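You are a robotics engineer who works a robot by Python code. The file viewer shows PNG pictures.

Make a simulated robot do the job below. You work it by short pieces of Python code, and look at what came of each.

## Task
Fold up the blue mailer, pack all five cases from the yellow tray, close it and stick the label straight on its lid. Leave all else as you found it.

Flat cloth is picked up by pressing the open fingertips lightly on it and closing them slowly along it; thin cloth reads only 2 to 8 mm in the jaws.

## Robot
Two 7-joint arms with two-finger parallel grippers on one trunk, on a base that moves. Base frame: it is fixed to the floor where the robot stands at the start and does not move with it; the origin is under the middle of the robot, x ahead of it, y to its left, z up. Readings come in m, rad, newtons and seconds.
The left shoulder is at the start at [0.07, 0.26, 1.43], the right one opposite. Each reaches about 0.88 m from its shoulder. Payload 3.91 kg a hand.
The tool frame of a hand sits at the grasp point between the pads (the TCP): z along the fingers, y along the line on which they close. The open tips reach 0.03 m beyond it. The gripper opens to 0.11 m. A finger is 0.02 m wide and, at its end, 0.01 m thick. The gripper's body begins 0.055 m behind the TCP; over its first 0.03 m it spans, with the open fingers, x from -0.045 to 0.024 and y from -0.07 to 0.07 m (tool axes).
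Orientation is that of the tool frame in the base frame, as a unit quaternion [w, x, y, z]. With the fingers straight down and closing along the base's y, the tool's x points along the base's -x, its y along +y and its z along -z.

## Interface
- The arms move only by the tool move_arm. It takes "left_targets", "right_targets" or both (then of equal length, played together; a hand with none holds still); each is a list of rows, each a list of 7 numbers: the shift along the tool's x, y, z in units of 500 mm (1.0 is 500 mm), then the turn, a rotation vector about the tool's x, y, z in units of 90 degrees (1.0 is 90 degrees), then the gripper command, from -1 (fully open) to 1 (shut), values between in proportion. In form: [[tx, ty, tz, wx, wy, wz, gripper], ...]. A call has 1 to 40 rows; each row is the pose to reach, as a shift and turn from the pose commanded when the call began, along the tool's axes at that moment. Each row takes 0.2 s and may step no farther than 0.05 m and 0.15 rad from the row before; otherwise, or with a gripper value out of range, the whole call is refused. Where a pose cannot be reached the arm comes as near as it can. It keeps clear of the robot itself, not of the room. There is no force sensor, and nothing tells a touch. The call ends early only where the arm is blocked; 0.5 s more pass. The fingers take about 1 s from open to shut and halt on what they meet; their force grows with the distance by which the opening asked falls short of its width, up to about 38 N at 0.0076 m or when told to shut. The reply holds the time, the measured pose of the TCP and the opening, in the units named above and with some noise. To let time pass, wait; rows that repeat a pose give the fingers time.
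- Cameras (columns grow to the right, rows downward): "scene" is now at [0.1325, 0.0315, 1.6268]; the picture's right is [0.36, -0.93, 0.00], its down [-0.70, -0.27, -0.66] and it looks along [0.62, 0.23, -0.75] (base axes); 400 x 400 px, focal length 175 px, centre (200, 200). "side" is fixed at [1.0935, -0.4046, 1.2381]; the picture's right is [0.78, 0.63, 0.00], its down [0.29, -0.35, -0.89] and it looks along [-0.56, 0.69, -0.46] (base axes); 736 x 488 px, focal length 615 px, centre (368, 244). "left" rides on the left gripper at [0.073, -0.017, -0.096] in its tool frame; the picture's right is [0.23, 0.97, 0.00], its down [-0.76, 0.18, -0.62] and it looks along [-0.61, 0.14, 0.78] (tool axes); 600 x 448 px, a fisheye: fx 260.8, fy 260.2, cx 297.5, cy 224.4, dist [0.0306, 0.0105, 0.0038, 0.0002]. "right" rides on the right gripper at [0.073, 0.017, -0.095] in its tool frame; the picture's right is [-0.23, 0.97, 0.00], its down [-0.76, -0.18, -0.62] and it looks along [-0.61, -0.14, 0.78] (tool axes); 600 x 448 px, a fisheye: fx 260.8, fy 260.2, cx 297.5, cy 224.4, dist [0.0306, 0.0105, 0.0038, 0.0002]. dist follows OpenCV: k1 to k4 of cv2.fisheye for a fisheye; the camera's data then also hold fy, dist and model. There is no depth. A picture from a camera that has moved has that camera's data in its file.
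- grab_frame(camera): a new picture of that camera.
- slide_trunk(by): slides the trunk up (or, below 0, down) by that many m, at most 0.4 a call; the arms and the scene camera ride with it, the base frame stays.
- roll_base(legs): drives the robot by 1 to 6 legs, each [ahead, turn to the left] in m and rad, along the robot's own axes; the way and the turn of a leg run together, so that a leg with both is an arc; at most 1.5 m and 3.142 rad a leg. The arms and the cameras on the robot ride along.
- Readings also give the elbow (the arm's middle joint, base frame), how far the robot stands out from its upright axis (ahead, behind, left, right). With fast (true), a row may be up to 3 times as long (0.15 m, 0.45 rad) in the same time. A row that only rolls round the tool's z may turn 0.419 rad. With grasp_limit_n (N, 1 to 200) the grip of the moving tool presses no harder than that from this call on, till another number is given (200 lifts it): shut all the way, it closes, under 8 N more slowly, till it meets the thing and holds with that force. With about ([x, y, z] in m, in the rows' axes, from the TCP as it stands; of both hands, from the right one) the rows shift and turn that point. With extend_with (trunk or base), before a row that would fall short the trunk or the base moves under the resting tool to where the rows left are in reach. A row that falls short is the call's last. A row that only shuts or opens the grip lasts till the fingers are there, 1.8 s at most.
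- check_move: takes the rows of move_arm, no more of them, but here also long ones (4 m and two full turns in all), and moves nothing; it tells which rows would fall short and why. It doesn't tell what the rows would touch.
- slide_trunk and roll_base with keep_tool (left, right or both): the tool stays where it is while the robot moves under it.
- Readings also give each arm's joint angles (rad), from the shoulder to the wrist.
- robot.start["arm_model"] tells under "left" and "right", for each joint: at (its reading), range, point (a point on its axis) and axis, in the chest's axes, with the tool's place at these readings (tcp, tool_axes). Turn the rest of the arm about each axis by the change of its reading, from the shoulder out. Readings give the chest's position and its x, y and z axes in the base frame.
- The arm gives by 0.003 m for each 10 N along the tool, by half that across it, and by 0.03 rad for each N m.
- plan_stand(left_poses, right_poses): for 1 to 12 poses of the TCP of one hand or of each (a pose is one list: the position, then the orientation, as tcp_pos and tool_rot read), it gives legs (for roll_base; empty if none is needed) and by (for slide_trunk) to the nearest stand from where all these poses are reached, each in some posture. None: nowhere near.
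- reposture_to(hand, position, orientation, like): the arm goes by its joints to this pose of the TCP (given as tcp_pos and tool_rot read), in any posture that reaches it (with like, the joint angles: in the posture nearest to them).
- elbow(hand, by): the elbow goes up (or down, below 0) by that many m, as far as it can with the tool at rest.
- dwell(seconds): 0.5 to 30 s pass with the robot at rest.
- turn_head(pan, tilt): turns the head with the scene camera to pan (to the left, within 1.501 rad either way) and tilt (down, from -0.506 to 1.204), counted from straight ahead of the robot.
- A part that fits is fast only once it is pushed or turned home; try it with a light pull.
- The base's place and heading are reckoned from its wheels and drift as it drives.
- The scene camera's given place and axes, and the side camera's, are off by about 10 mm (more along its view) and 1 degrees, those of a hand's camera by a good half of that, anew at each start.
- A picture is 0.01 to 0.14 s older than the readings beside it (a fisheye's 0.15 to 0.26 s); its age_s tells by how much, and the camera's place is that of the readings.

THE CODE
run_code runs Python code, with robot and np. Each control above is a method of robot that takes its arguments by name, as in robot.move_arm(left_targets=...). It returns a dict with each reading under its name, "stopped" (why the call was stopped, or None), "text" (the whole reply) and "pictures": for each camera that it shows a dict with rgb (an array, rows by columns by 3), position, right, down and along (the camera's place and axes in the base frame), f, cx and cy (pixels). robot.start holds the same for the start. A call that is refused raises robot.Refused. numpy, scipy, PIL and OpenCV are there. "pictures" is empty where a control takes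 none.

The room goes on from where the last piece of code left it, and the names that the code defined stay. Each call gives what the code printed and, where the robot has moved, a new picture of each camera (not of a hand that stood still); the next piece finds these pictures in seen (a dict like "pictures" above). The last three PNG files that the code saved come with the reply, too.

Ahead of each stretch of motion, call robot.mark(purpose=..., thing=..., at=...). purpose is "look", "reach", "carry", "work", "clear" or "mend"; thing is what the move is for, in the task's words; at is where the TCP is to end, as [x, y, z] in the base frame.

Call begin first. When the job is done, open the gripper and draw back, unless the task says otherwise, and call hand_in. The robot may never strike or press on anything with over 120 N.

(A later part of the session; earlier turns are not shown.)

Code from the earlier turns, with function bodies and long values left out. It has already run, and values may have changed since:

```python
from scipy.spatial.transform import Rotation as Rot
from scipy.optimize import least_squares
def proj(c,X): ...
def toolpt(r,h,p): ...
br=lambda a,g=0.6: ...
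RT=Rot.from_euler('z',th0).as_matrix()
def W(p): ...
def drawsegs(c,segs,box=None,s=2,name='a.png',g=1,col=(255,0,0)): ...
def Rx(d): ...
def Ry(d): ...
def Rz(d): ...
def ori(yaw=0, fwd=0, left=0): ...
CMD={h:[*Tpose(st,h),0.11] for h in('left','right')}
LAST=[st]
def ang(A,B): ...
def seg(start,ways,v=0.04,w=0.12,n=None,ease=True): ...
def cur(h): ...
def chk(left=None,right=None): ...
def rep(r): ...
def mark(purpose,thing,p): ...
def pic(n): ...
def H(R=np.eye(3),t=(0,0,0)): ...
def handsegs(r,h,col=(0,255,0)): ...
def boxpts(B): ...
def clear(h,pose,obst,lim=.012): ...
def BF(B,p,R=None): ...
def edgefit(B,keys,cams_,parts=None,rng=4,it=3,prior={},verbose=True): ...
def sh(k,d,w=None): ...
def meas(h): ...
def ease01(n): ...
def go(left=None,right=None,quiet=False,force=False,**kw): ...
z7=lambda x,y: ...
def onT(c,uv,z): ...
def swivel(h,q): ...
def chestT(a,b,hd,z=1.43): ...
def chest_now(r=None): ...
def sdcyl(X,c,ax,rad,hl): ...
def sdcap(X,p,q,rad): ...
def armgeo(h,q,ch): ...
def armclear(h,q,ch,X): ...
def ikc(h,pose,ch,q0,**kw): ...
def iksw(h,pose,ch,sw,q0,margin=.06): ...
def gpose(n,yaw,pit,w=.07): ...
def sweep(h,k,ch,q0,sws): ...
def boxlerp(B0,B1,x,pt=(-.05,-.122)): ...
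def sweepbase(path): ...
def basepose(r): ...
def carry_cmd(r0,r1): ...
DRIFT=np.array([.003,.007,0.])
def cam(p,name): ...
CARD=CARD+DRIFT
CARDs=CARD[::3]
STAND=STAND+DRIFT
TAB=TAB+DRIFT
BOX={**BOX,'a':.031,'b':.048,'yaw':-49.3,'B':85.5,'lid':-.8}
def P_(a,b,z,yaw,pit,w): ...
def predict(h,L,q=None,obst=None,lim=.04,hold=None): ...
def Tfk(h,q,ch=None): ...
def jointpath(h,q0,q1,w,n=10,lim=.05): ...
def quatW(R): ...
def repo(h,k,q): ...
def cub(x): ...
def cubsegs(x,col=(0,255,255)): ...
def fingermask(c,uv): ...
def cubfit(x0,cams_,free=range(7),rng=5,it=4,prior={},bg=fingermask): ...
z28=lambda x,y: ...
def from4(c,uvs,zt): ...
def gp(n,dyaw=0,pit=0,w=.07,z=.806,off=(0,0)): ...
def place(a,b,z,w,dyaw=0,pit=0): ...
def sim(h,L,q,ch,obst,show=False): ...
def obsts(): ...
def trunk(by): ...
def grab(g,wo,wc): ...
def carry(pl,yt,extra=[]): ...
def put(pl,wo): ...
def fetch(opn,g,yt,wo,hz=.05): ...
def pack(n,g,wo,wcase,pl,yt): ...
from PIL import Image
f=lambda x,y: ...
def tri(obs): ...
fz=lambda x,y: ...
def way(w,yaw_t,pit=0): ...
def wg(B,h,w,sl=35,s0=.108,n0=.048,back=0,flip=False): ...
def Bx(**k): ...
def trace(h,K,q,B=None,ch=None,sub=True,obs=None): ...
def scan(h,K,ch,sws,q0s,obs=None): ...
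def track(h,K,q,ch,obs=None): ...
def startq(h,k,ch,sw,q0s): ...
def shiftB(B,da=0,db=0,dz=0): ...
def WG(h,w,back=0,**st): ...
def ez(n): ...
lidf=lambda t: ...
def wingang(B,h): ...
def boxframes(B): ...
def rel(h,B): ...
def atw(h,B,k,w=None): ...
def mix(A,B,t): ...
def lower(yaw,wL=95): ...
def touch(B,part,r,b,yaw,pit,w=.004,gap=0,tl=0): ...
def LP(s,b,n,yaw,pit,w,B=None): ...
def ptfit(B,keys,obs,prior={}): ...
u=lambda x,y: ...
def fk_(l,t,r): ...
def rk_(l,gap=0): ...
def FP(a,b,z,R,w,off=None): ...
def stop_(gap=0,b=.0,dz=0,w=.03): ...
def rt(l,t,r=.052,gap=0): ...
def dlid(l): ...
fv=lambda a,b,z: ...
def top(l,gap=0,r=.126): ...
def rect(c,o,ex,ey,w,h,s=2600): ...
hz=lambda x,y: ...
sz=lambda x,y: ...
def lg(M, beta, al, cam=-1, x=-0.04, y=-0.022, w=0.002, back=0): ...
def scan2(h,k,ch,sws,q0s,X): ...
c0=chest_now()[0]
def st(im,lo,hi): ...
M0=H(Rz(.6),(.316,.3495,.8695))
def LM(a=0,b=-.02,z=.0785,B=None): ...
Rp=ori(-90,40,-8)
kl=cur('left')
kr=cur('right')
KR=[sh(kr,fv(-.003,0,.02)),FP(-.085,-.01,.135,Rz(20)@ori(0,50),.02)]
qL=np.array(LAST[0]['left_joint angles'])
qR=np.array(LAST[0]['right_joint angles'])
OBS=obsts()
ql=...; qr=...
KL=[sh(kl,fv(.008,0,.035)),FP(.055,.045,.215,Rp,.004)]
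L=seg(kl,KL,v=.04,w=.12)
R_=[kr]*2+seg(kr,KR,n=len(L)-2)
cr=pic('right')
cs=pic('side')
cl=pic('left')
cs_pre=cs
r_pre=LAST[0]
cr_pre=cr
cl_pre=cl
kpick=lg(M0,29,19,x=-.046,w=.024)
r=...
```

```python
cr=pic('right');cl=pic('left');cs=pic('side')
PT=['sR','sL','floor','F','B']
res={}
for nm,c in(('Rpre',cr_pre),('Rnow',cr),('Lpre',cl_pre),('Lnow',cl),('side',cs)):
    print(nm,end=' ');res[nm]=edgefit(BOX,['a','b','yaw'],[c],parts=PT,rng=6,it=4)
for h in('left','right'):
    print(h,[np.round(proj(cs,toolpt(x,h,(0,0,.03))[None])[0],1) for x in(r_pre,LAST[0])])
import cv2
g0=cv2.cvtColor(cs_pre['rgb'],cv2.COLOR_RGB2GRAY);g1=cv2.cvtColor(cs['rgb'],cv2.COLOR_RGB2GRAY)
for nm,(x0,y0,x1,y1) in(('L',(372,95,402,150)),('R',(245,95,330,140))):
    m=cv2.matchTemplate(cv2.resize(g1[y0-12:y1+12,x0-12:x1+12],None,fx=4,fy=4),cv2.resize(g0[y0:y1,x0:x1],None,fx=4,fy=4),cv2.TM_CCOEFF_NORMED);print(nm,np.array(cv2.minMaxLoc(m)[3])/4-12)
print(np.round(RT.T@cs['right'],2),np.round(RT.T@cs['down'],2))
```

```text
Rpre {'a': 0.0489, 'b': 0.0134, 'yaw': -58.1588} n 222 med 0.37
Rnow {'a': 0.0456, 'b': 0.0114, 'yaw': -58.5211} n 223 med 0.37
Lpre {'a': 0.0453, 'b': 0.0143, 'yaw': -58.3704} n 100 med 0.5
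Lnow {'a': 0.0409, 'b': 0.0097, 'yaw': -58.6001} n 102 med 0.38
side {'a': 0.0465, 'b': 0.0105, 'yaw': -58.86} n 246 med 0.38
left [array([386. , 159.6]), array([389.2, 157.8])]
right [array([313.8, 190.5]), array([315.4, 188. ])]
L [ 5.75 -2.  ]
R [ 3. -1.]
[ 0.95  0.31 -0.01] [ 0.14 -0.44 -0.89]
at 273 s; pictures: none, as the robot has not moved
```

```python
dv=np.array([-.002,-.0035,0]);CARD=CARD+dv;CARDs=CARDs+dv;STAND=STAND+dv
BOX.update(a=.0435,b=.0085,yaw=-58.7);M0=H(Rz(.3),(.314,.346,.8695))
BOXP=np.concatenate([v[::2] for k,v in boxpts(BOX).items() if k in('lid','sL','sR','F','B')])
OB={'card':CARD,'box':BOXP,'tab':TAB,'stand':STAND}
BE,AL=29,20
def slerp(R0,R1,t): return R0@Rot.from_rotvec(t*Rot.from_matrix(R0.T@R1).as_rotvec()).as_matrix()
kpick=lg(M0,BE,AL,x=-.046,w=.026);kpre=lg(M0,BE,AL,x=-.046,w=.026,back=.035)
kr=cur('right');print(np.degrees(ang(kr[1],kpre[1])))
def viaW(wr,t,w): R=slerp(kr[1],kpre[1],t);return (np.array(wr)+R[:,2]*.19,R,w)
KR=[viaW((-.095,.185,1.06),.4,.024),viaW((-.03,.185,1.015),.8,.026),viaW((.02,.19,.975),1,.026),kpre]
R1=seg(kr,KR,v=.045,w=.14);qR=np.array(LAST[0]['right_joint angles']);ch=chest_now()
q=sim('right',R1+[kpick],qR,ch,OB,show=True);_=chk(right=R1+[kpick])
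print(clear('right',kpick,OB,.04))
```

```text
127.50084836348069
[-0.015  0.094  0.963] sw -52 j5 153 [ 0.7  0.4 -1.   2.1 -0.3 -1.7  1.4] []
[0.002 0.1   0.972] sw -59 j5 156 [ 0.8  0.4 -1.1  2.1 -0.3 -1.6  1.4] []
[0.018 0.106 0.98 ] sw -69 j5 162 [ 0.9  0.5 -1.3  2.  -0.4 -1.6  1.5] []
[0.034 0.113 0.986] sw -82 j5 172 [ 1.1  0.5 -1.5  2.  -0.4 -1.5  1.6] []
[0.049 0.121 0.991] sw -97 j6 176 [ 1.3  0.4 -1.8  2.  -0.3 -1.4  1.7] []
[0.063 0.131 0.994] sw -113 j6 169 [ 1.5  0.3 -2.1  2.  -0.2 -1.3  1.8] []
[0.077 0.141 0.996] sw -127 j6 161 [ 1.7  0.2 -2.4  1.9  0.  -1.3  1.8] []
[0.09  0.152 0.995] sw -137 j6 154 [ 1.8  0.1 -2.5  1.9  0.2 -1.2  1.7] []
[0.102 0.166 0.993] sw -132 j6 146 [ 1.7  0.1 -2.5  1.8  0.4 -1.1  1.3] []
[0.112 0.18  0.99 ] sw -130 j6 138 [ 1.7  0.1 -2.5  1.8  0.6 -1.1  1.1] []
[0.122 0.195 0.985] sw -129 j6 129 [ 1.6  0.1 -2.5  1.7  0.6 -1.   0.9] []
[0.131 0.21  0.98 ] sw -129 j6 120 [ 1.6  0.1 -2.5  1.7  0.7 -0.9  0.8] []
[0.141 0.225 0.974] sw -128 j6 111 [ 1.6  0.1 -2.5  1.6  0.7 -0.8  0.7] []
[0.15  0.239 0.967] sw -129 j6 102 [ 1.6  0.  -2.5  1.6  0.7 -0.7  0.6] []
[0.155 0.252 0.958] sw -129 j6 92 [ 1.5  0.  -2.5  1.5  0.6 -0.5  0.6] []
[0.16  0.263 0.946] sw -129 j6 81 [ 1.5 -0.  -2.5  1.4  0.6 -0.4  0.5] []
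[0.171 0.279 0.925] sw -128 j6 65 [ 1.5 -0.  -2.5  1.3  0.6 -0.3  0.4] []
[0.202 0.291 0.898] sw -125 j6 41 [ 1.4 -0.1 -2.5  1.   0.6 -0.2  0.5] ['box:cam 15']
[0.218 0.294 0.888] sw -123 j6 28 [ 1.3 -0.2 -2.5  0.9  0.5 -0.1  0.5] []
[0.247 0.311 0.877] sw -114 j6 27 [ 1.2 -0.3 -2.5  0.6  0.5  0.   0.6] ['stand:f+ 20', 'stand:f- 14']
arm (np.float64(0.027), 'j6', [0.25, 0.31, 0.88]) err 0.0001 qmargin 0.03 sw -114 [ 1.2 -0.3 -2.5  0.6  0.5  0.   0.6] ['box:cam 15', 'stand:f+ 20', 'stand:f- 14']
check: every row is in reach
['card:wrist 28', 'box:wrist 26', 'tab:body 34', 'stand:f+ 20', 'stand:f- 14', 'stand:F- 36']
at 273 s; pictures: scene, side
```

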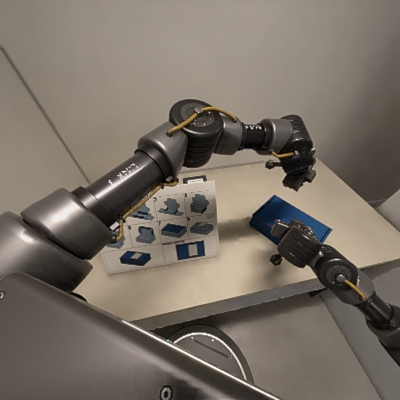

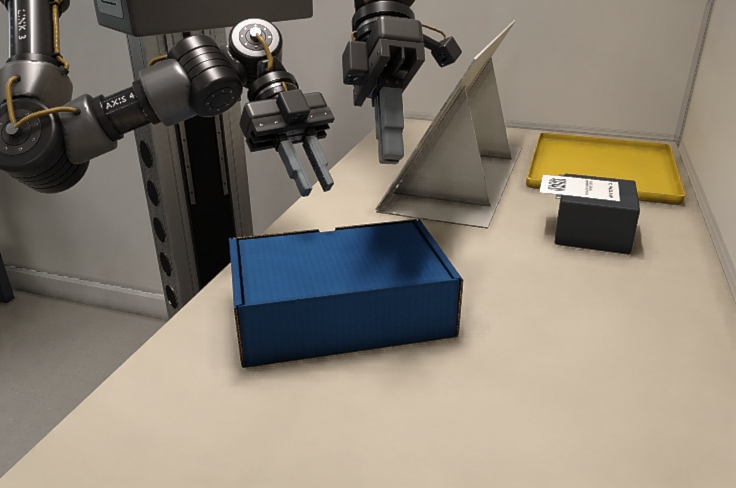

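```python
DRIFT=np.array(DRIFT)+[-.003,-.003,0][:len(DRIFT)]
kmid=sh(lg(M0,BE,AL,x=-.046,w=.026,back=.075),[0,0,.025])
for sw in(-45,-60):
    qg,e=iksw('right',kmid,ch,sw,np.array([.7,0,-1.2,1.2,0,0,-.5]));print(np.round(qg,2),e)
    KR=[(*Tfk('right',qR+(qg-qR)*t),.026) for t in(.25,.5,.75)]+[kmid,kpre]
    R1=seg(kr,KR,v=.045,w=.145)
    q=sim('right',R1+[kpick],qR,ch,OB,show=(sw==-45))
    if sw==-45: Rbest=R1
_=chk(right=Rbest+[kpick])
```

```text
[ 0.75  0.06 -0.94  1.24 -0.44 -0.19 -0.76] 1.6248690867919432e-08
[-0.013  0.096  0.954] sw -49 j5 148 [ 0.6  0.4 -1.   2.1 -0.2 -1.7  1.3] []
[0.007 0.104 0.949] sw -48 j5 141 [ 0.6  0.4 -1.   2.  -0.3 -1.6  1.2] []
[0.025 0.112 0.944] sw -48 j5 135 [ 0.7  0.4 -1.   2.  -0.3 -1.5  1.1] []
[0.043 0.121 0.94 ] sw -50 j5 130 [ 0.7  0.3 -1.   1.9 -0.4 -1.4  1. ] []
[0.06  0.13  0.936] sw -53 j5 127 [ 0.7  0.3 -1.   1.9 -0.4 -1.3  1. ] []
[0.076 0.141 0.933] sw -56 j5 123 [ 0.8  0.3 -1.1  1.8 -0.4 -1.2  0.9] []
[0.091 0.151 0.93 ] sw -60 j5 118 [ 0.8  0.3 -1.2  1.8 -0.4 -1.1  0.8] []
[0.105 0.162 0.927] sw -63 j5 113 [ 0.9  0.3 -1.2  1.7 -0.3 -1.   0.7] []
[0.118 0.174 0.925] sw -66 j5 109 [ 0.9  0.3 -1.3  1.7 -0.3 -0.9  0.6] []
[0.13  0.186 0.923] sw -68 j5 104 [ 0.9  0.3 -1.3  1.6 -0.3 -0.8  0.5] []
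[0.141 0.198 0.922] sw -71 j5 99 [ 1.   0.3 -1.4  1.6 -0.2 -0.7  0.4] []
[0.151 0.21  0.921] sw -73 j5 94 [ 1.   0.3 -1.4  1.5 -0.2 -0.6  0.3] ['box:cam 17']
[0.16  0.223 0.92 ] sw -75 j5 88 [ 1.   0.2 -1.5  1.5 -0.2 -0.5  0.2] ['box:cam 9']
[0.166 0.234 0.92 ] sw -76 j5 82 [ 1.   0.2 -1.5  1.4 -0.1 -0.4  0.1] ['box:cam 6']
[0.17  0.243 0.922] sw -78 j5 75 [ 1.   0.2 -1.6  1.4 -0.1 -0.3 -0. ] ['box:cam 11']
[0.173 0.253 0.923] sw -80 j5 69 [ 1.1  0.2 -1.6  1.4 -0.  -0.2 -0.1] ['box:cam 11']
[0.18  0.267 0.925] sw -81 j5 65 [ 1.1  0.2 -1.6  1.3  0.  -0.1 -0.2] []
[0.206 0.288 0.902] sw -80 j5 51 [ 1.1  0.1 -1.7  1.1  0.  -0.  -0.2] ['box:cam 18']
[0.218 0.294 0.888] sw -79 j5 43 [ 1.  -0.  -1.7  1.   0.   0.  -0.3] []
[0.247 0.311 0.877] sw -78 j6 40 [ 1.  -0.2 -1.7  0.7  0.   0.2 -0.2] ['stand:f+ 20', 'stand:f- 14']
arm (np.float64(0.04), 'j6', [0.25, 0.31, 0.88]) err 0.0000 qmargin 0.25 sw -78 [ 1.  -0.2 -1.7  0.7  0.   0.2 -0.2] ['box:cam 11', 'box:cam 17', 'box:cam 18', 'box:cam 6', 'box:cam 9']
[ 0.88  0.12 -1.23  1.25 -0.26 -0.13 -0.54] 6.2388686419580334e-12
arm (np.float64(0.042), 'j5', [0.22, 0.29, 0.89]) err 0.0000 qmargin 0.24 sw -83 [ 1.  -0.2 -1.8  0.7  0.1  0.2 -0.1] ['box:cam 10', 'box:cam 13', 'box:cam 18', 'box:cam 19', 'box:cam 5']
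check: every row is in reach
at 273 s; pictures: scene, side
```

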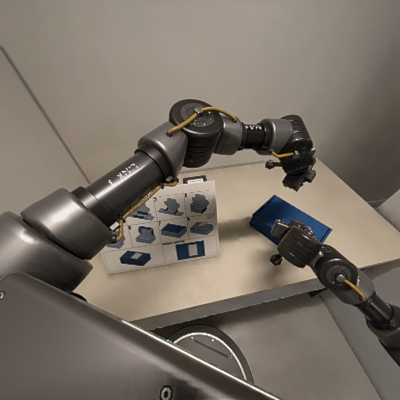

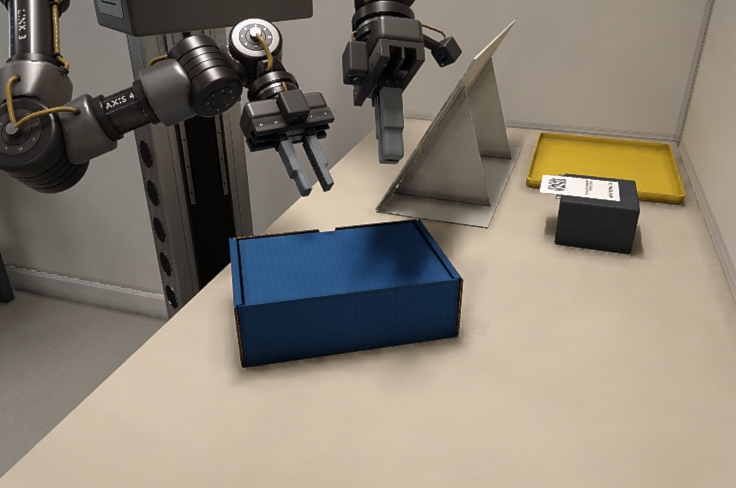

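```python
qg,e=iksw('right',kmid,ch,-45,np.array([.7,0,-1.2,1.2,0,0,-.5]))
KR=[sh((*Tfk('right',qR+(qg-qR)*t),.026),[0,0,dz]) for t,dz in((.25,.008),(.5,.018),(.75,.022))]+[sh(kmid,[.008,.004,.008]),sh(kpre,[0,0,.004])]
R1=seg(kr,KR,v=.045,w=.145)
q=sim('right',R1,qR,ch,OB)
mark('reach','label',kpick[0]);r=go(right=R1)
cr=pic('right');cs=pic('side');cl=pic('left')
def labsegs(M,L=.117,Wd=.078):
    P=[W((M@[x*L/2,y*Wd/2,0,1])[:3]) for x,y in((-1,-1),(1,-1),(1,1),(-1,1))];return [(P[i-1],P[i]) for i in range(4)]
drawsegs(cr,labsegs(M0),s=2.2,name='a.png')
drawsegs(cs,labsegs(M0)+handsegs(r,'right'),box=(440,120,660,270),s=6,name='b.png',g=.7)
```

```text
arm (np.float64(0.047), 'j5', [0.22, 0.29, 0.89]) err 0.0000 qmargin 0.33 sw -74 [ 1.   0.  -1.6  1.  -0.   0.  -0.3] []
t 277.0 stopped None chest z 1.2557
  left [0.108  0.0067 1.0421] off mm [1.3 1.4 1.3] deg [0.2 0.2 0.6] w 0.0047 q [ 1.68 -0.17 -1.86  0.98 -0.77 -0.13  0.8 ] el [0.04 0.4  1.29]
  right [0.219  0.2844 0.8886] off mm [ 0.9 -9.5 -3.1] deg [ 0.2  0.2 -0.8] w 0.0257 q [ 1.    0.01 -1.55  0.98 -0.02  0.03 -0.32] el [-0.21  0.08  1.05]
at 277 s; pictures: scene, right, side, a.png, b.png
```

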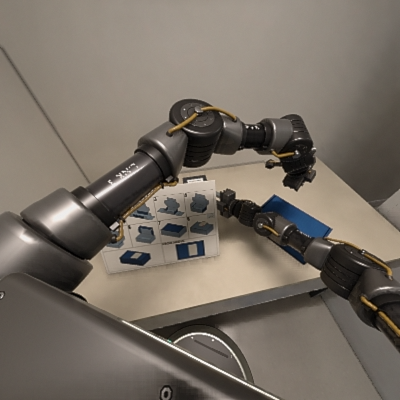

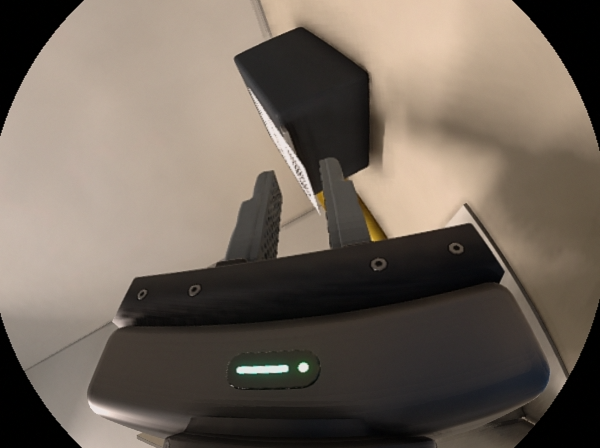

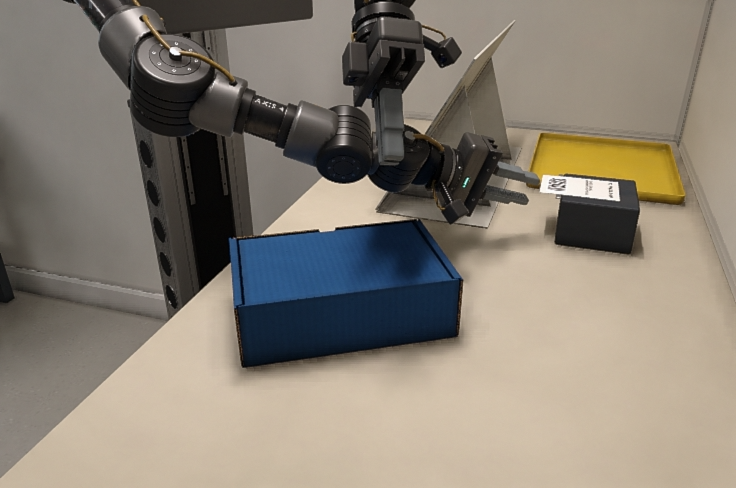

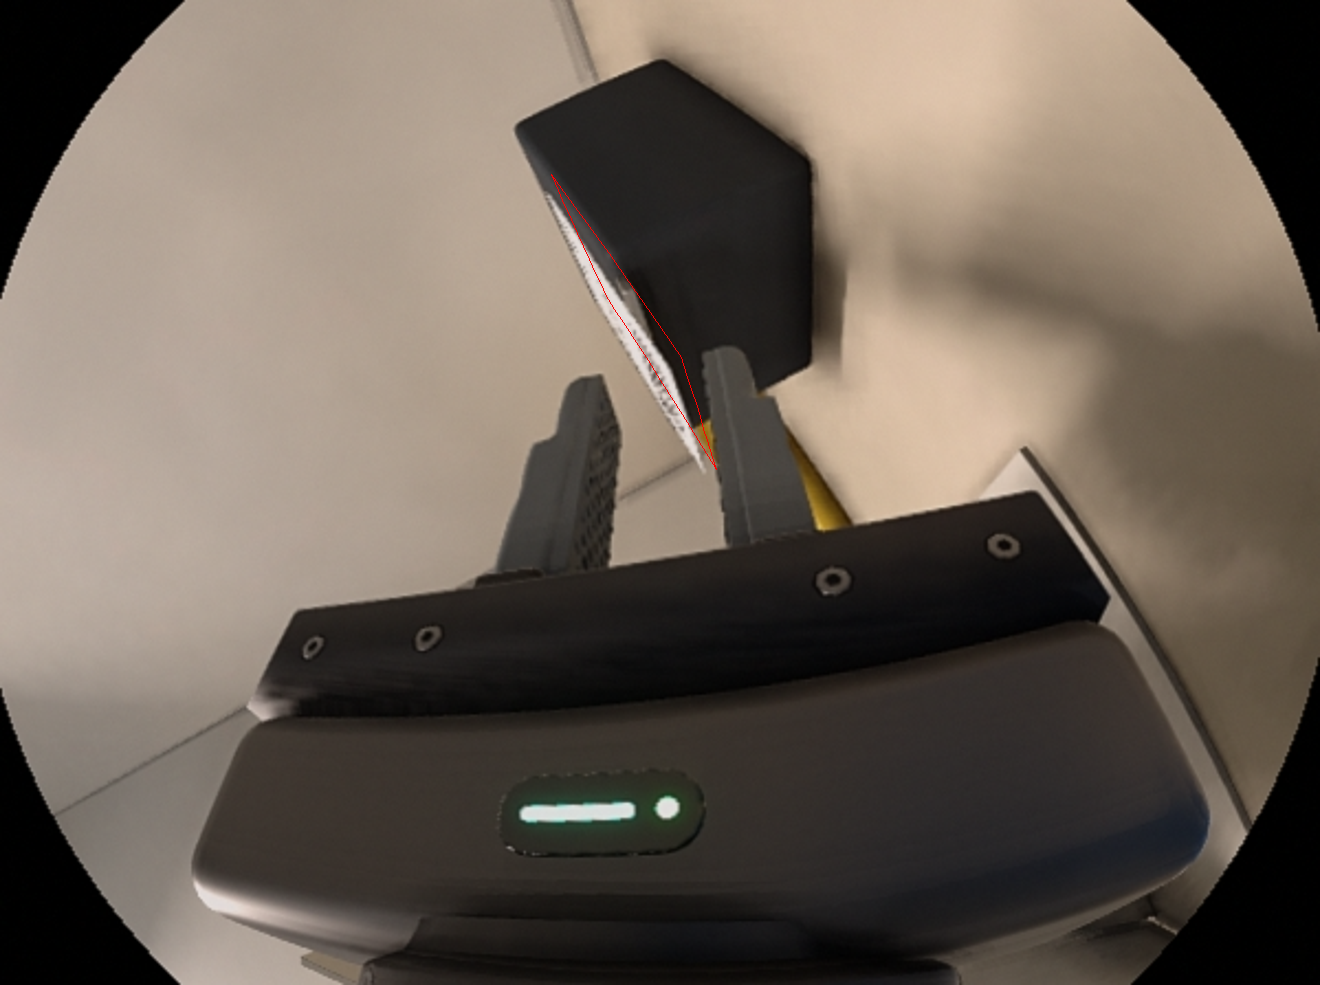

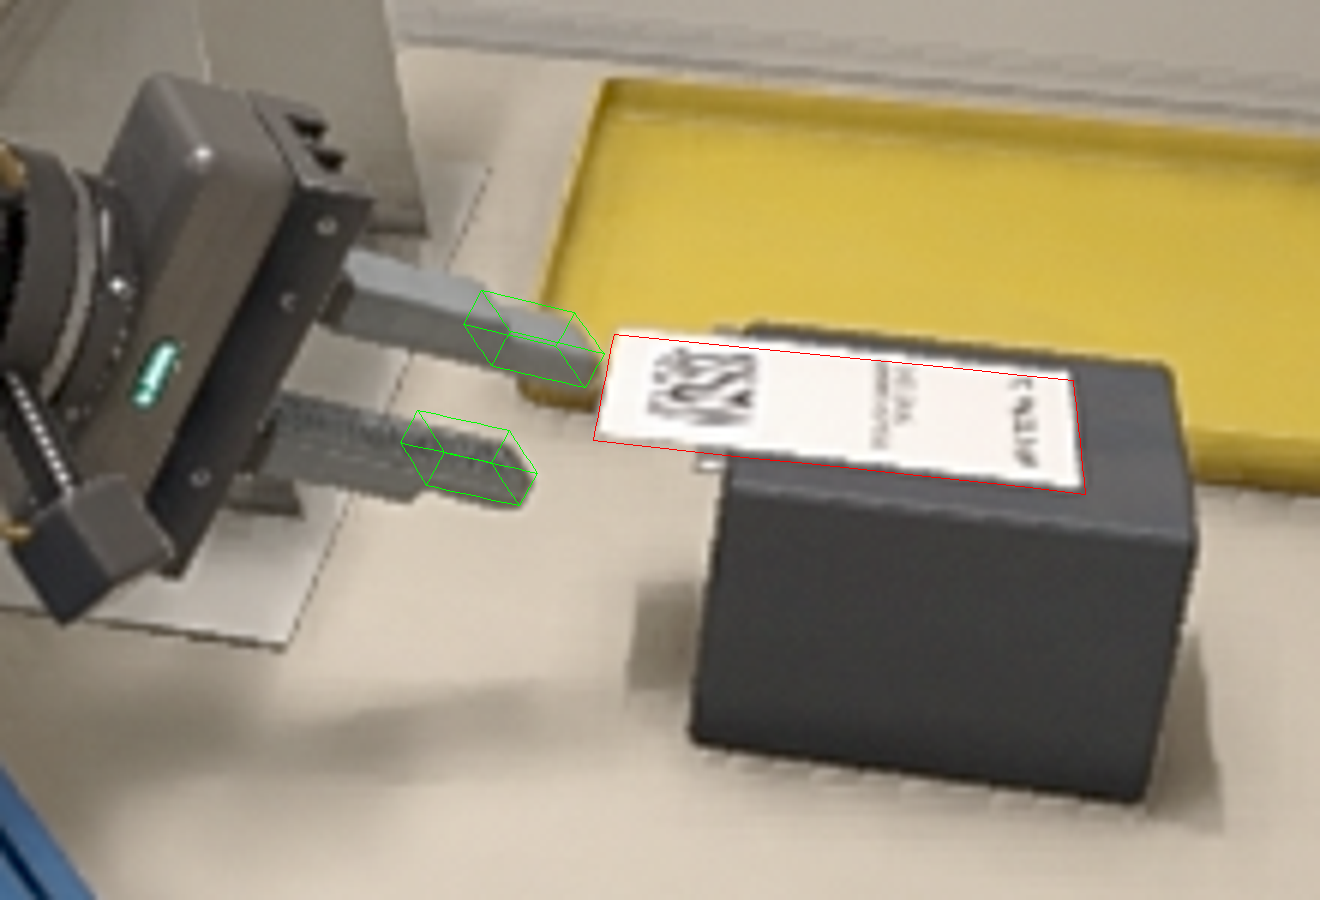

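```python
s6=lambda x,y:np.array([440+x/6-.42,120+y/6-.42])
ob=[(cr,(1,-1),u(546,192)),(cr,(-1,-1),u(673,369)),(cr,(-1,1),u(706,475)),(cs,(-1,-1),s6(593,436)),(cs,(-1,1),s6(614,329)),(cs,(1,1),s6(1072,373)),(cs,(1,-1),s6(1082,488))]
def fitlab(ob,M,free6=False):
    def mk(x): return H(Rz(x[3])@(Ry(x[4])@Rx(x[5]) if free6 else np.eye(3))@M[:3,:3],M[:3,3]+x[:3]*.001)
    f=lambda x:np.concatenate([proj(c,W((mk(x)@[s[0]*.0585,s[1]*.039,0,1])[:3])[None])[0]-uv for c,s,uv in ob])
    s=least_squares(f,np.zeros(6 if free6 else 4));print(np.round(s.x,2),np.round(s.fun,1));return mk(s.x)
M0n=fitlab(ob,M0);print(M0n[:3,3])
for c_,s_ in((0,6),(1,3),(2,4)): print(tri([(ob[c_][0],ob[c_][2]),(ob[s_][0],ob[s_][2])]))
Image.fromarray(br(cr['rgb'],.6)).crop((220,60,360,230)).resize((980,1190),Image.LANCZOS).save('a.png')
```

```text
[-0.14  3.83  3.03  0.43] [ 0.7 -3.1  0.3 -0.4  2.2  0.9  0.5 -2.   0.1 -1.7  0.2 -1.6  0.9 -2.1]
[0.3139 0.3498 0.8725]
(array([0.3716, 0.3121, 0.8719]), [array([ 1.9, -2.4]), array([-0.1, -1.9])])
(array([0.2551, 0.308 , 0.8717]), [array([ 1.4, -2. ]), array([-0.2, -1. ])])
(array([0.2546, 0.3816, 0.8733]), [array([ 0.7, -1.4]), array([-0.4, -0.8])])
at 277 s; pictures: a.png
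```

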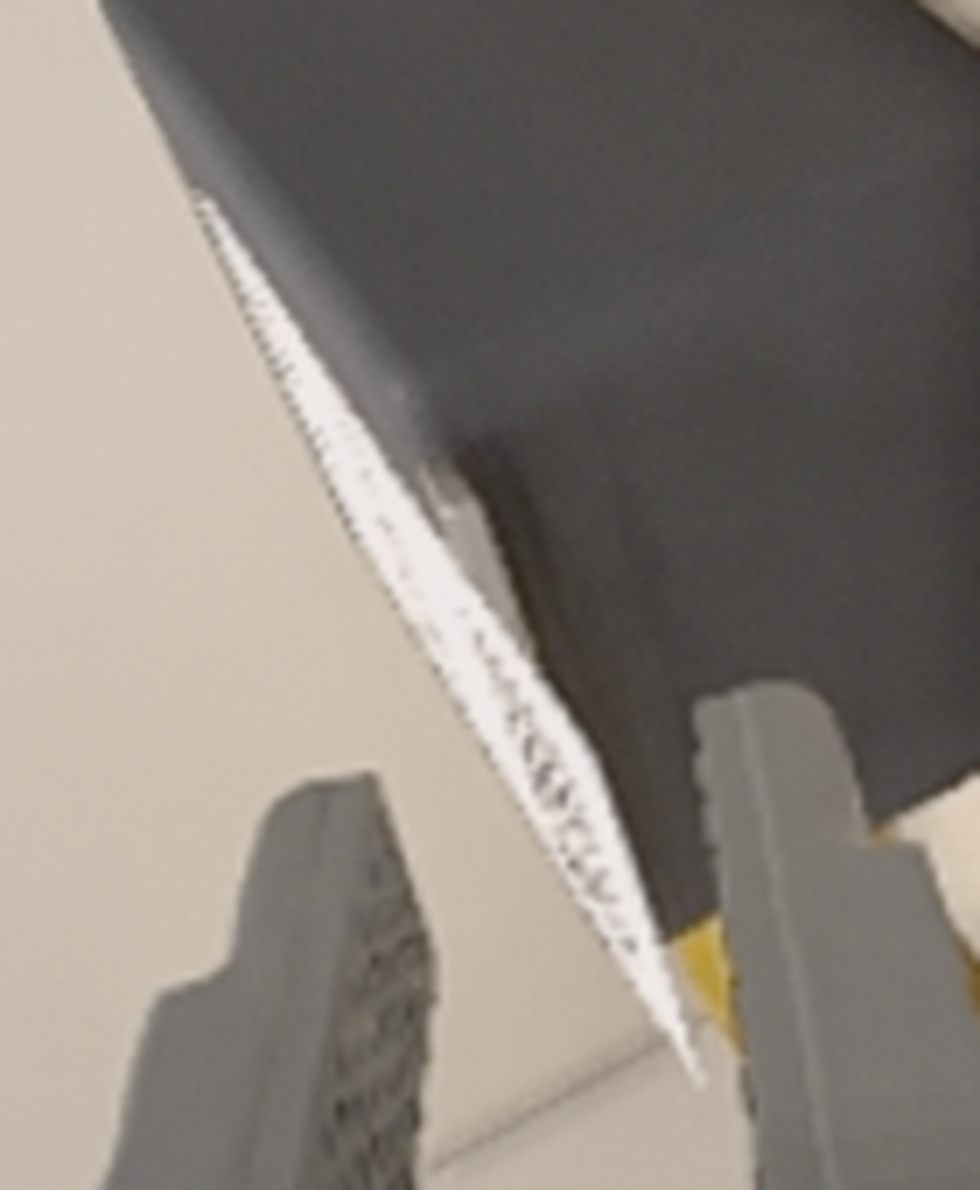

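```python
M0=H(Rz(.5),(.3139,.3485,.872))
m=meas('right');CMD['right']=[m[0],m[1],.026]
kpick=sh(lg(M0,BE,AL,x=-.046,y=-.020,w=.024),[0,0,.003])
print(clear('right',kpick,OB,.035))
r=go(right=seg(cur('right'),[kpick],v=.02),quiet=True);rep(r)
m=meas('right');print([np.round(m[0]+m[1]@[sx*.01,0,.03],4) for sx in(1,-1)])
cr=pic('right');cs=pic('side')
Image.fromarray(br(cr['rgb'],.6)).crop((200,40,400,260)).resize((1000,1100),Image.LANCZOS).save('a.png')
drawsegs(cs,handsegs(r,'right'),box=(480,135,660,260),s=7,name='b.png',g=.7)
```

```text
['card:wrist 23', 'box:wrist 30', 'stand:f+ 18', 'stand:f- 18']
t 278.4 stopped None chest z 1.2557
  left [0.1083 0.0069 1.042 ] off mm [1.6 1.7 1.2] deg [0.2 0.2 0.6] w 0.0047 q [ 1.68 -0.17 -1.86  0.98 -0.77 -0.13  0.8 ] el [0.04 0.4  1.29]
  right [0.2486 0.319  0.8825] off mm [ 1.7  3.7 -0.3] deg [-0.1 -0.2 -0.2] w 0.0243 q [ 1.   -0.16 -1.55  0.72 -0.02  0.13 -0.34] el [-0.18  0.14  1.06]
[array([0.2778, 0.325 , 0.872 ]), array([0.2686, 0.3424, 0.8752])]
at 278 s; pictures: scene, right, side, a.png, b.png
```

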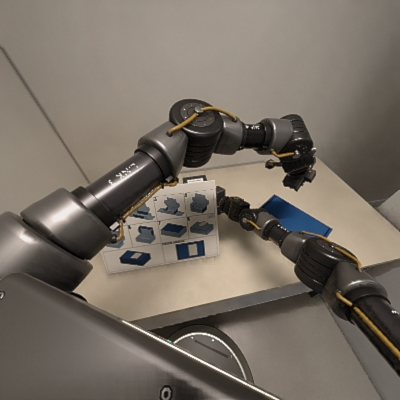

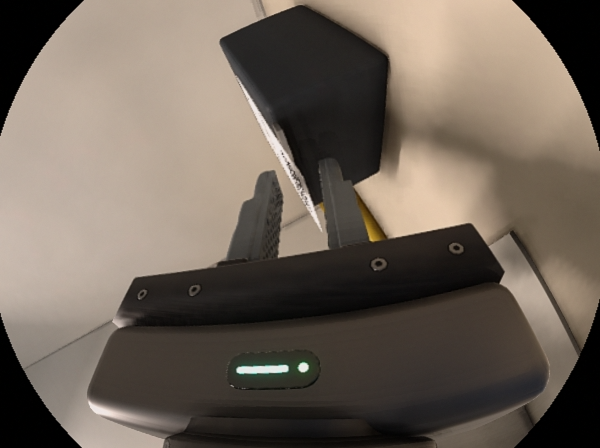

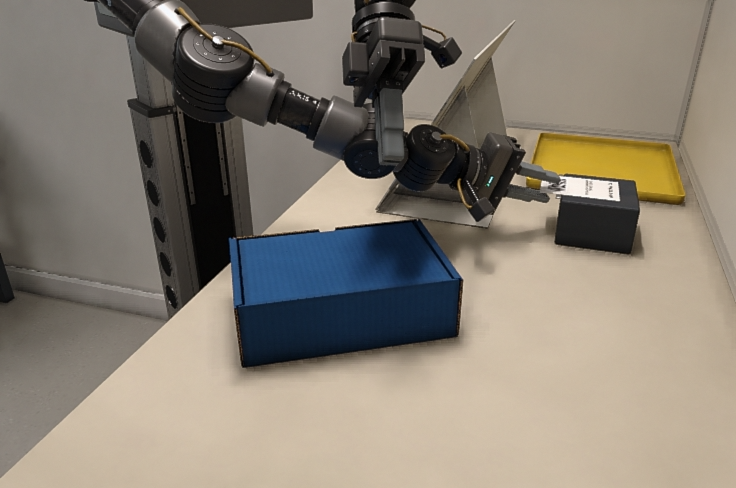

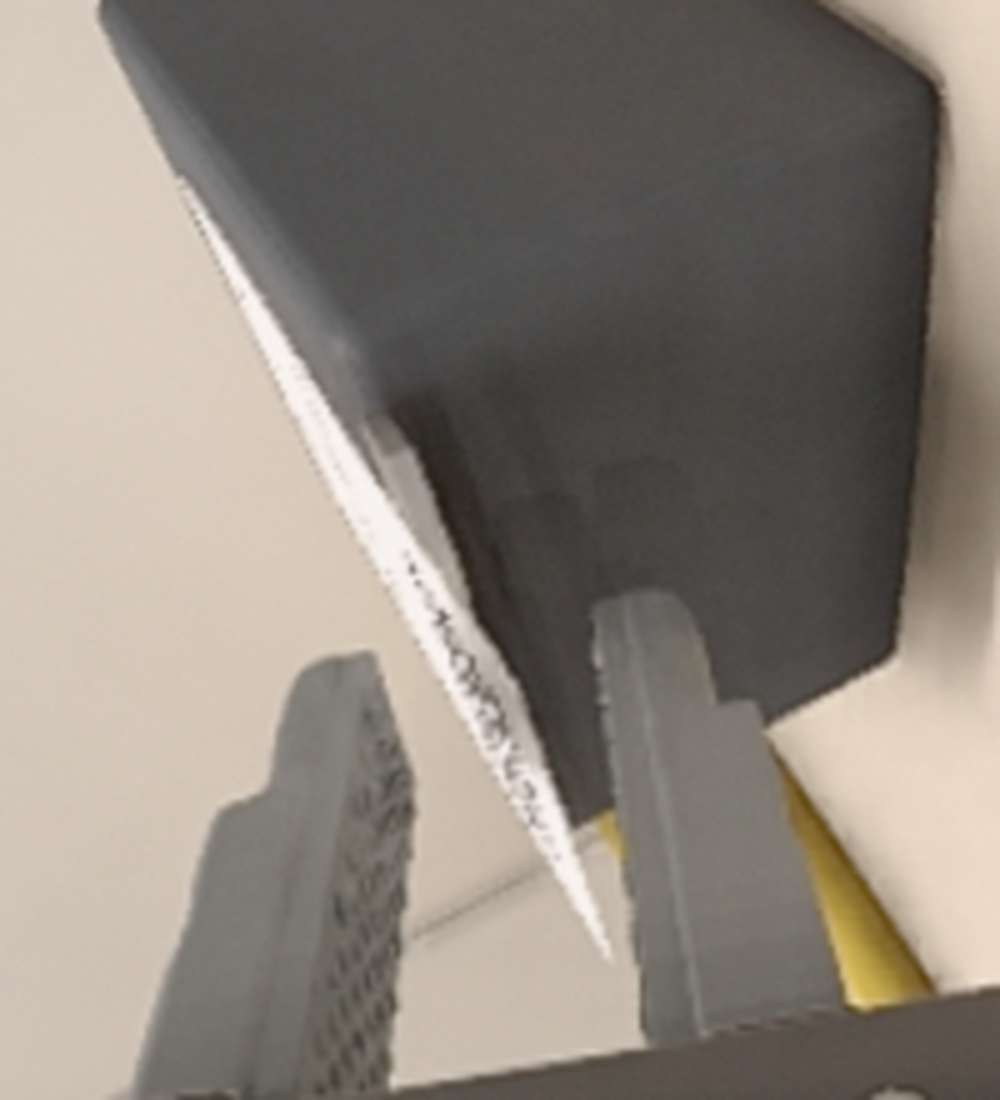

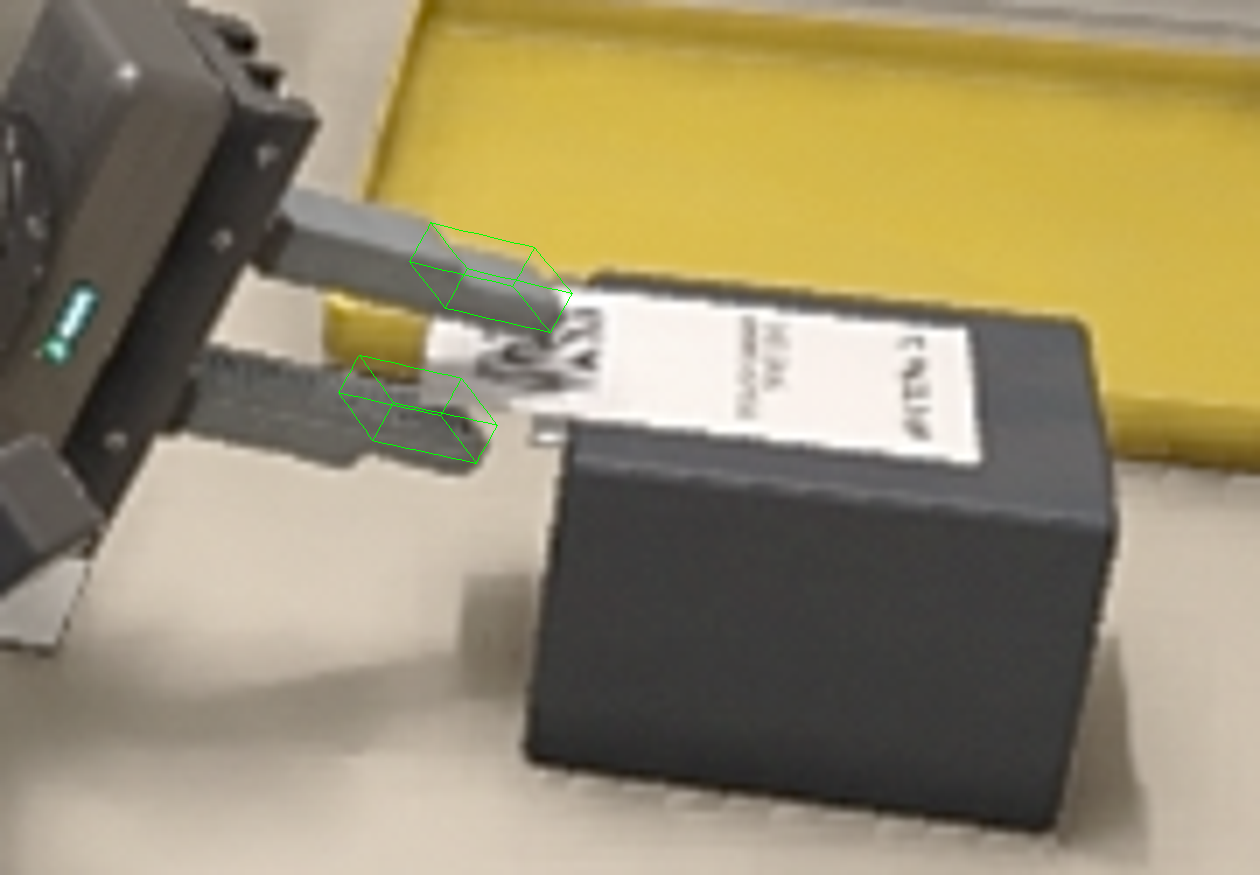

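```python
k=sh(cur('right'),[-.0005,0,.001])
r=go(right=[(k[0],k[1],.012),(k[0],k[1],0.0)],quiet=True);rep(r)
cr=pic('right');cs=pic('side')
Image.fromarray(br(cr['rgb'],.6)).crop((200,40,400,260)).resize((1000,1100),Image.LANCZOS).save('a.png')
drawsegs(cs,[],box=(480,135,660,260),s=7,name='b.png',g=.7)
```

```text
t 279.3 stopped None chest z 1.2559
  left [0.107  0.0067 1.0406] off mm [ 0.2  1.4 -0.2] deg [0.2 0.2 0.6] w 0.0047 q [ 1.67 -0.17 -1.86  0.98 -0.77 -0.13  0.79] el [0.04 0.4  1.29]
  right [0.2494 0.3191 0.8897] off mm [3.1 3.8 5.9] deg [ 0.  -1.4 -0.4] w 0.0003 q [ 1.   -0.15 -1.55  0.73 -0.01  0.13 -0.35] el [-0.18  0.14  1.06]
at 279 s; pictures: scene, right, side, a.png, b.png
```

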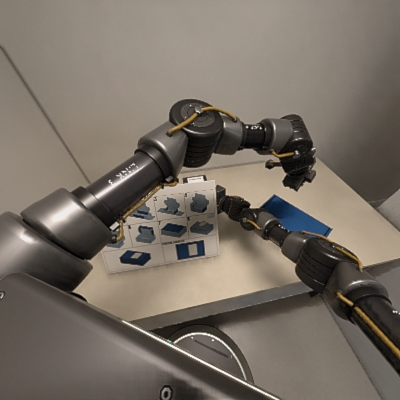

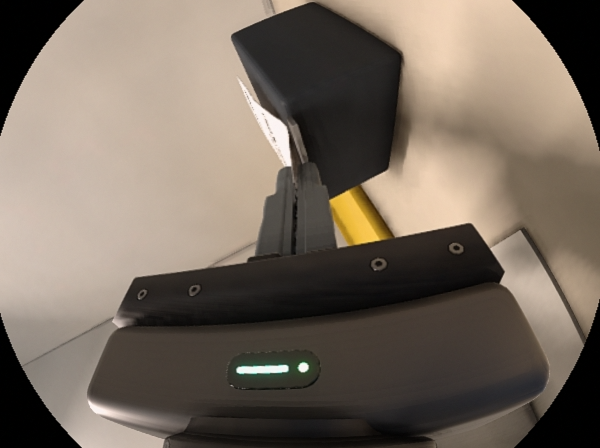

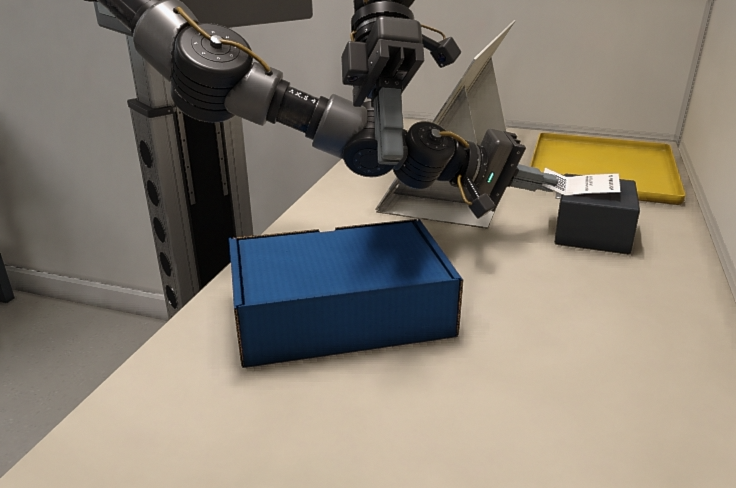

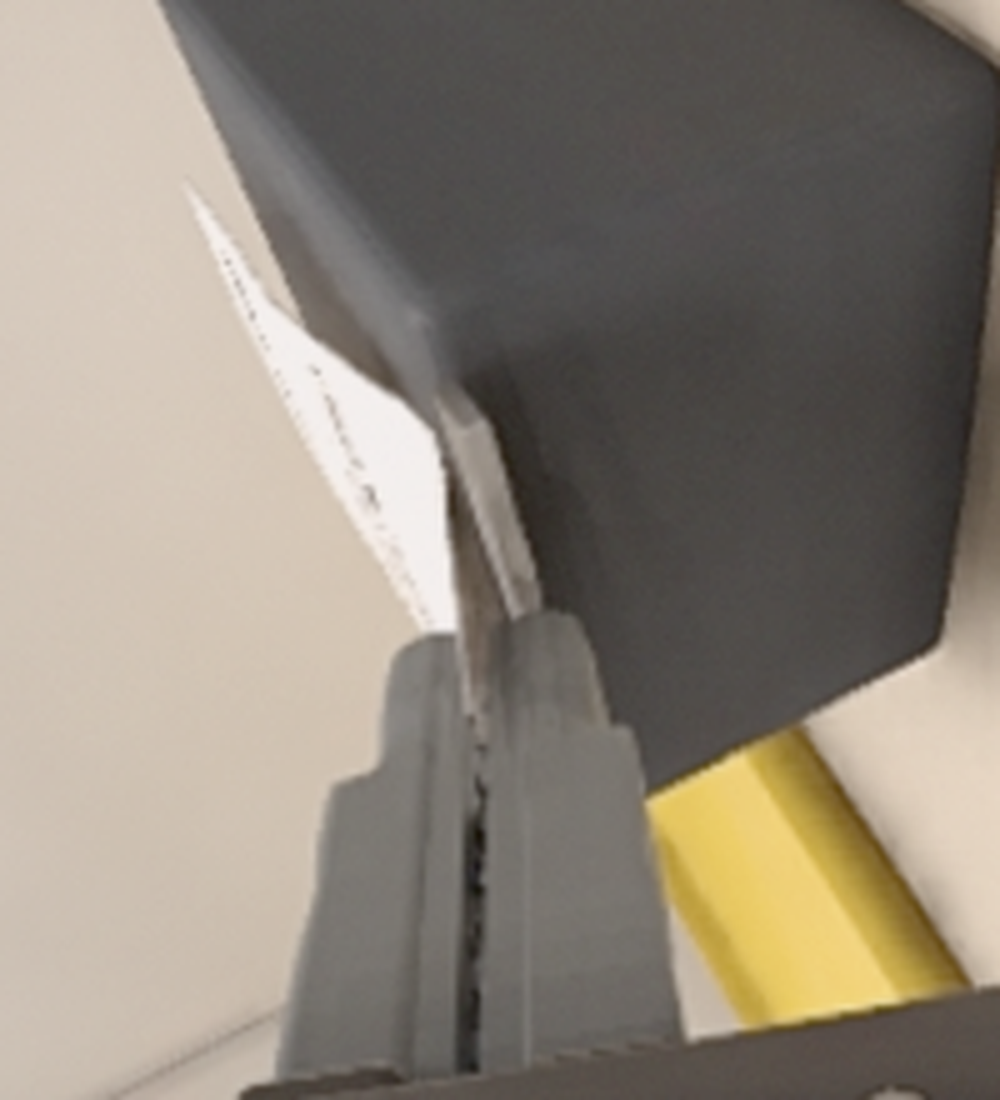

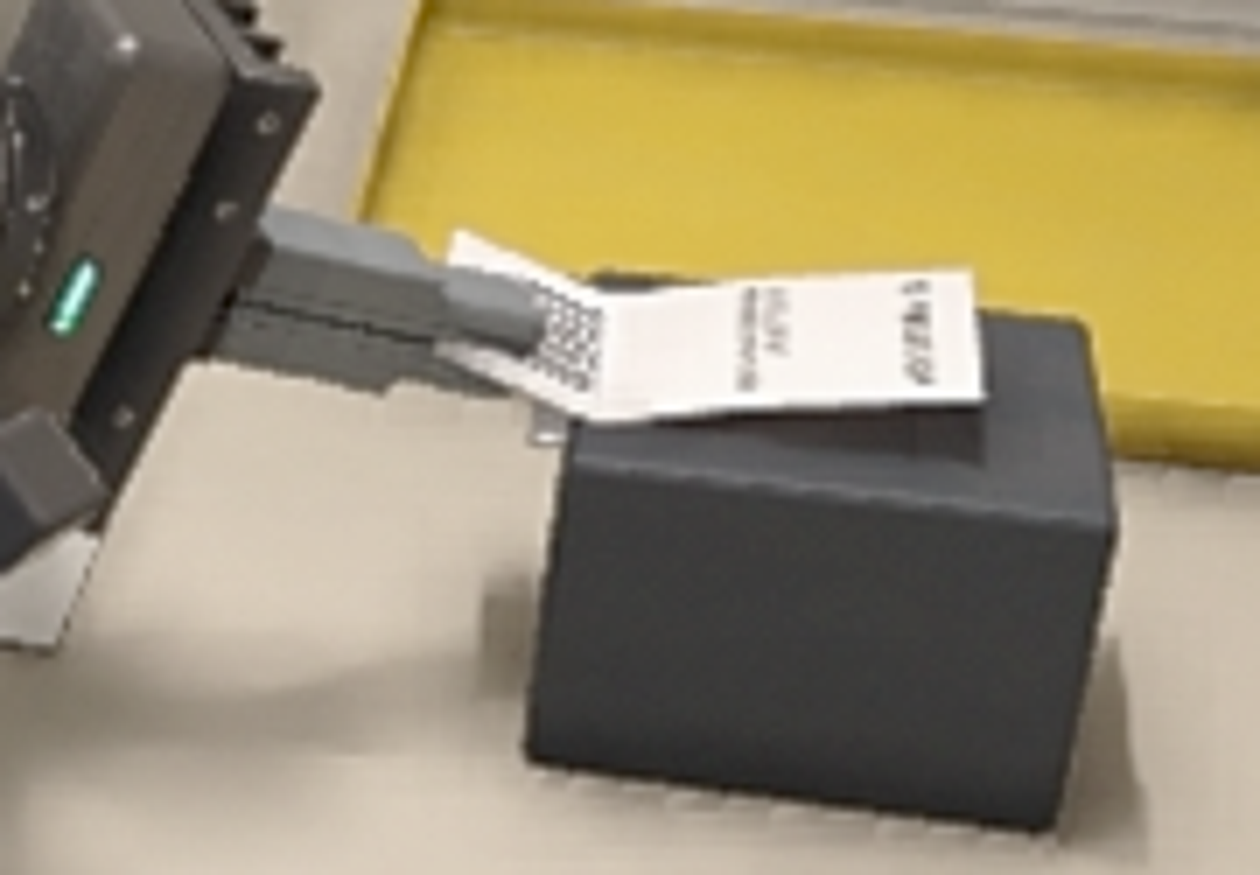

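```python
k=cur('right')
mark('carry','label',BF(BOX,[-.06,-.04,.1]))
r=go(right=seg(k,[sh(k,[.001,0,.02]),sh(k,[-.002,-.003,.055])],v=.018),quiet=True);rep(r)
cr=pic('right');cs=pic('side')
Image.fromarray(br(cr['rgb'],.6)).crop((200,20,420,260)).resize((990,1080),Image.LANCZOS).save('a.png')
drawsegs(cs,[],box=(480,100,660,260),s=7,name='b.png',g=.7)
```

```text
t 280.7 stopped None chest z 1.2564
  left [0.109  0.0077 1.0418] off mm [2.2 2.5 1. ] deg [0.2 0.2 0.6] w 0.0047 q [ 1.67 -0.17 -1.86  0.98 -0.77 -0.13  0.79] el [0.04 0.4  1.29]
  right [0.2453 0.3171 0.9379] off mm [ 1.   4.7 -0.9] deg [-0.3 -0.2  0.2] w 0.0002 q [ 1.09 -0.06 -1.56  0.96 -0.08 -0.01 -0.26] el [-0.18  0.1   1.08]
at 281 s; pictures: scene, right, side, a.png, b.png
```

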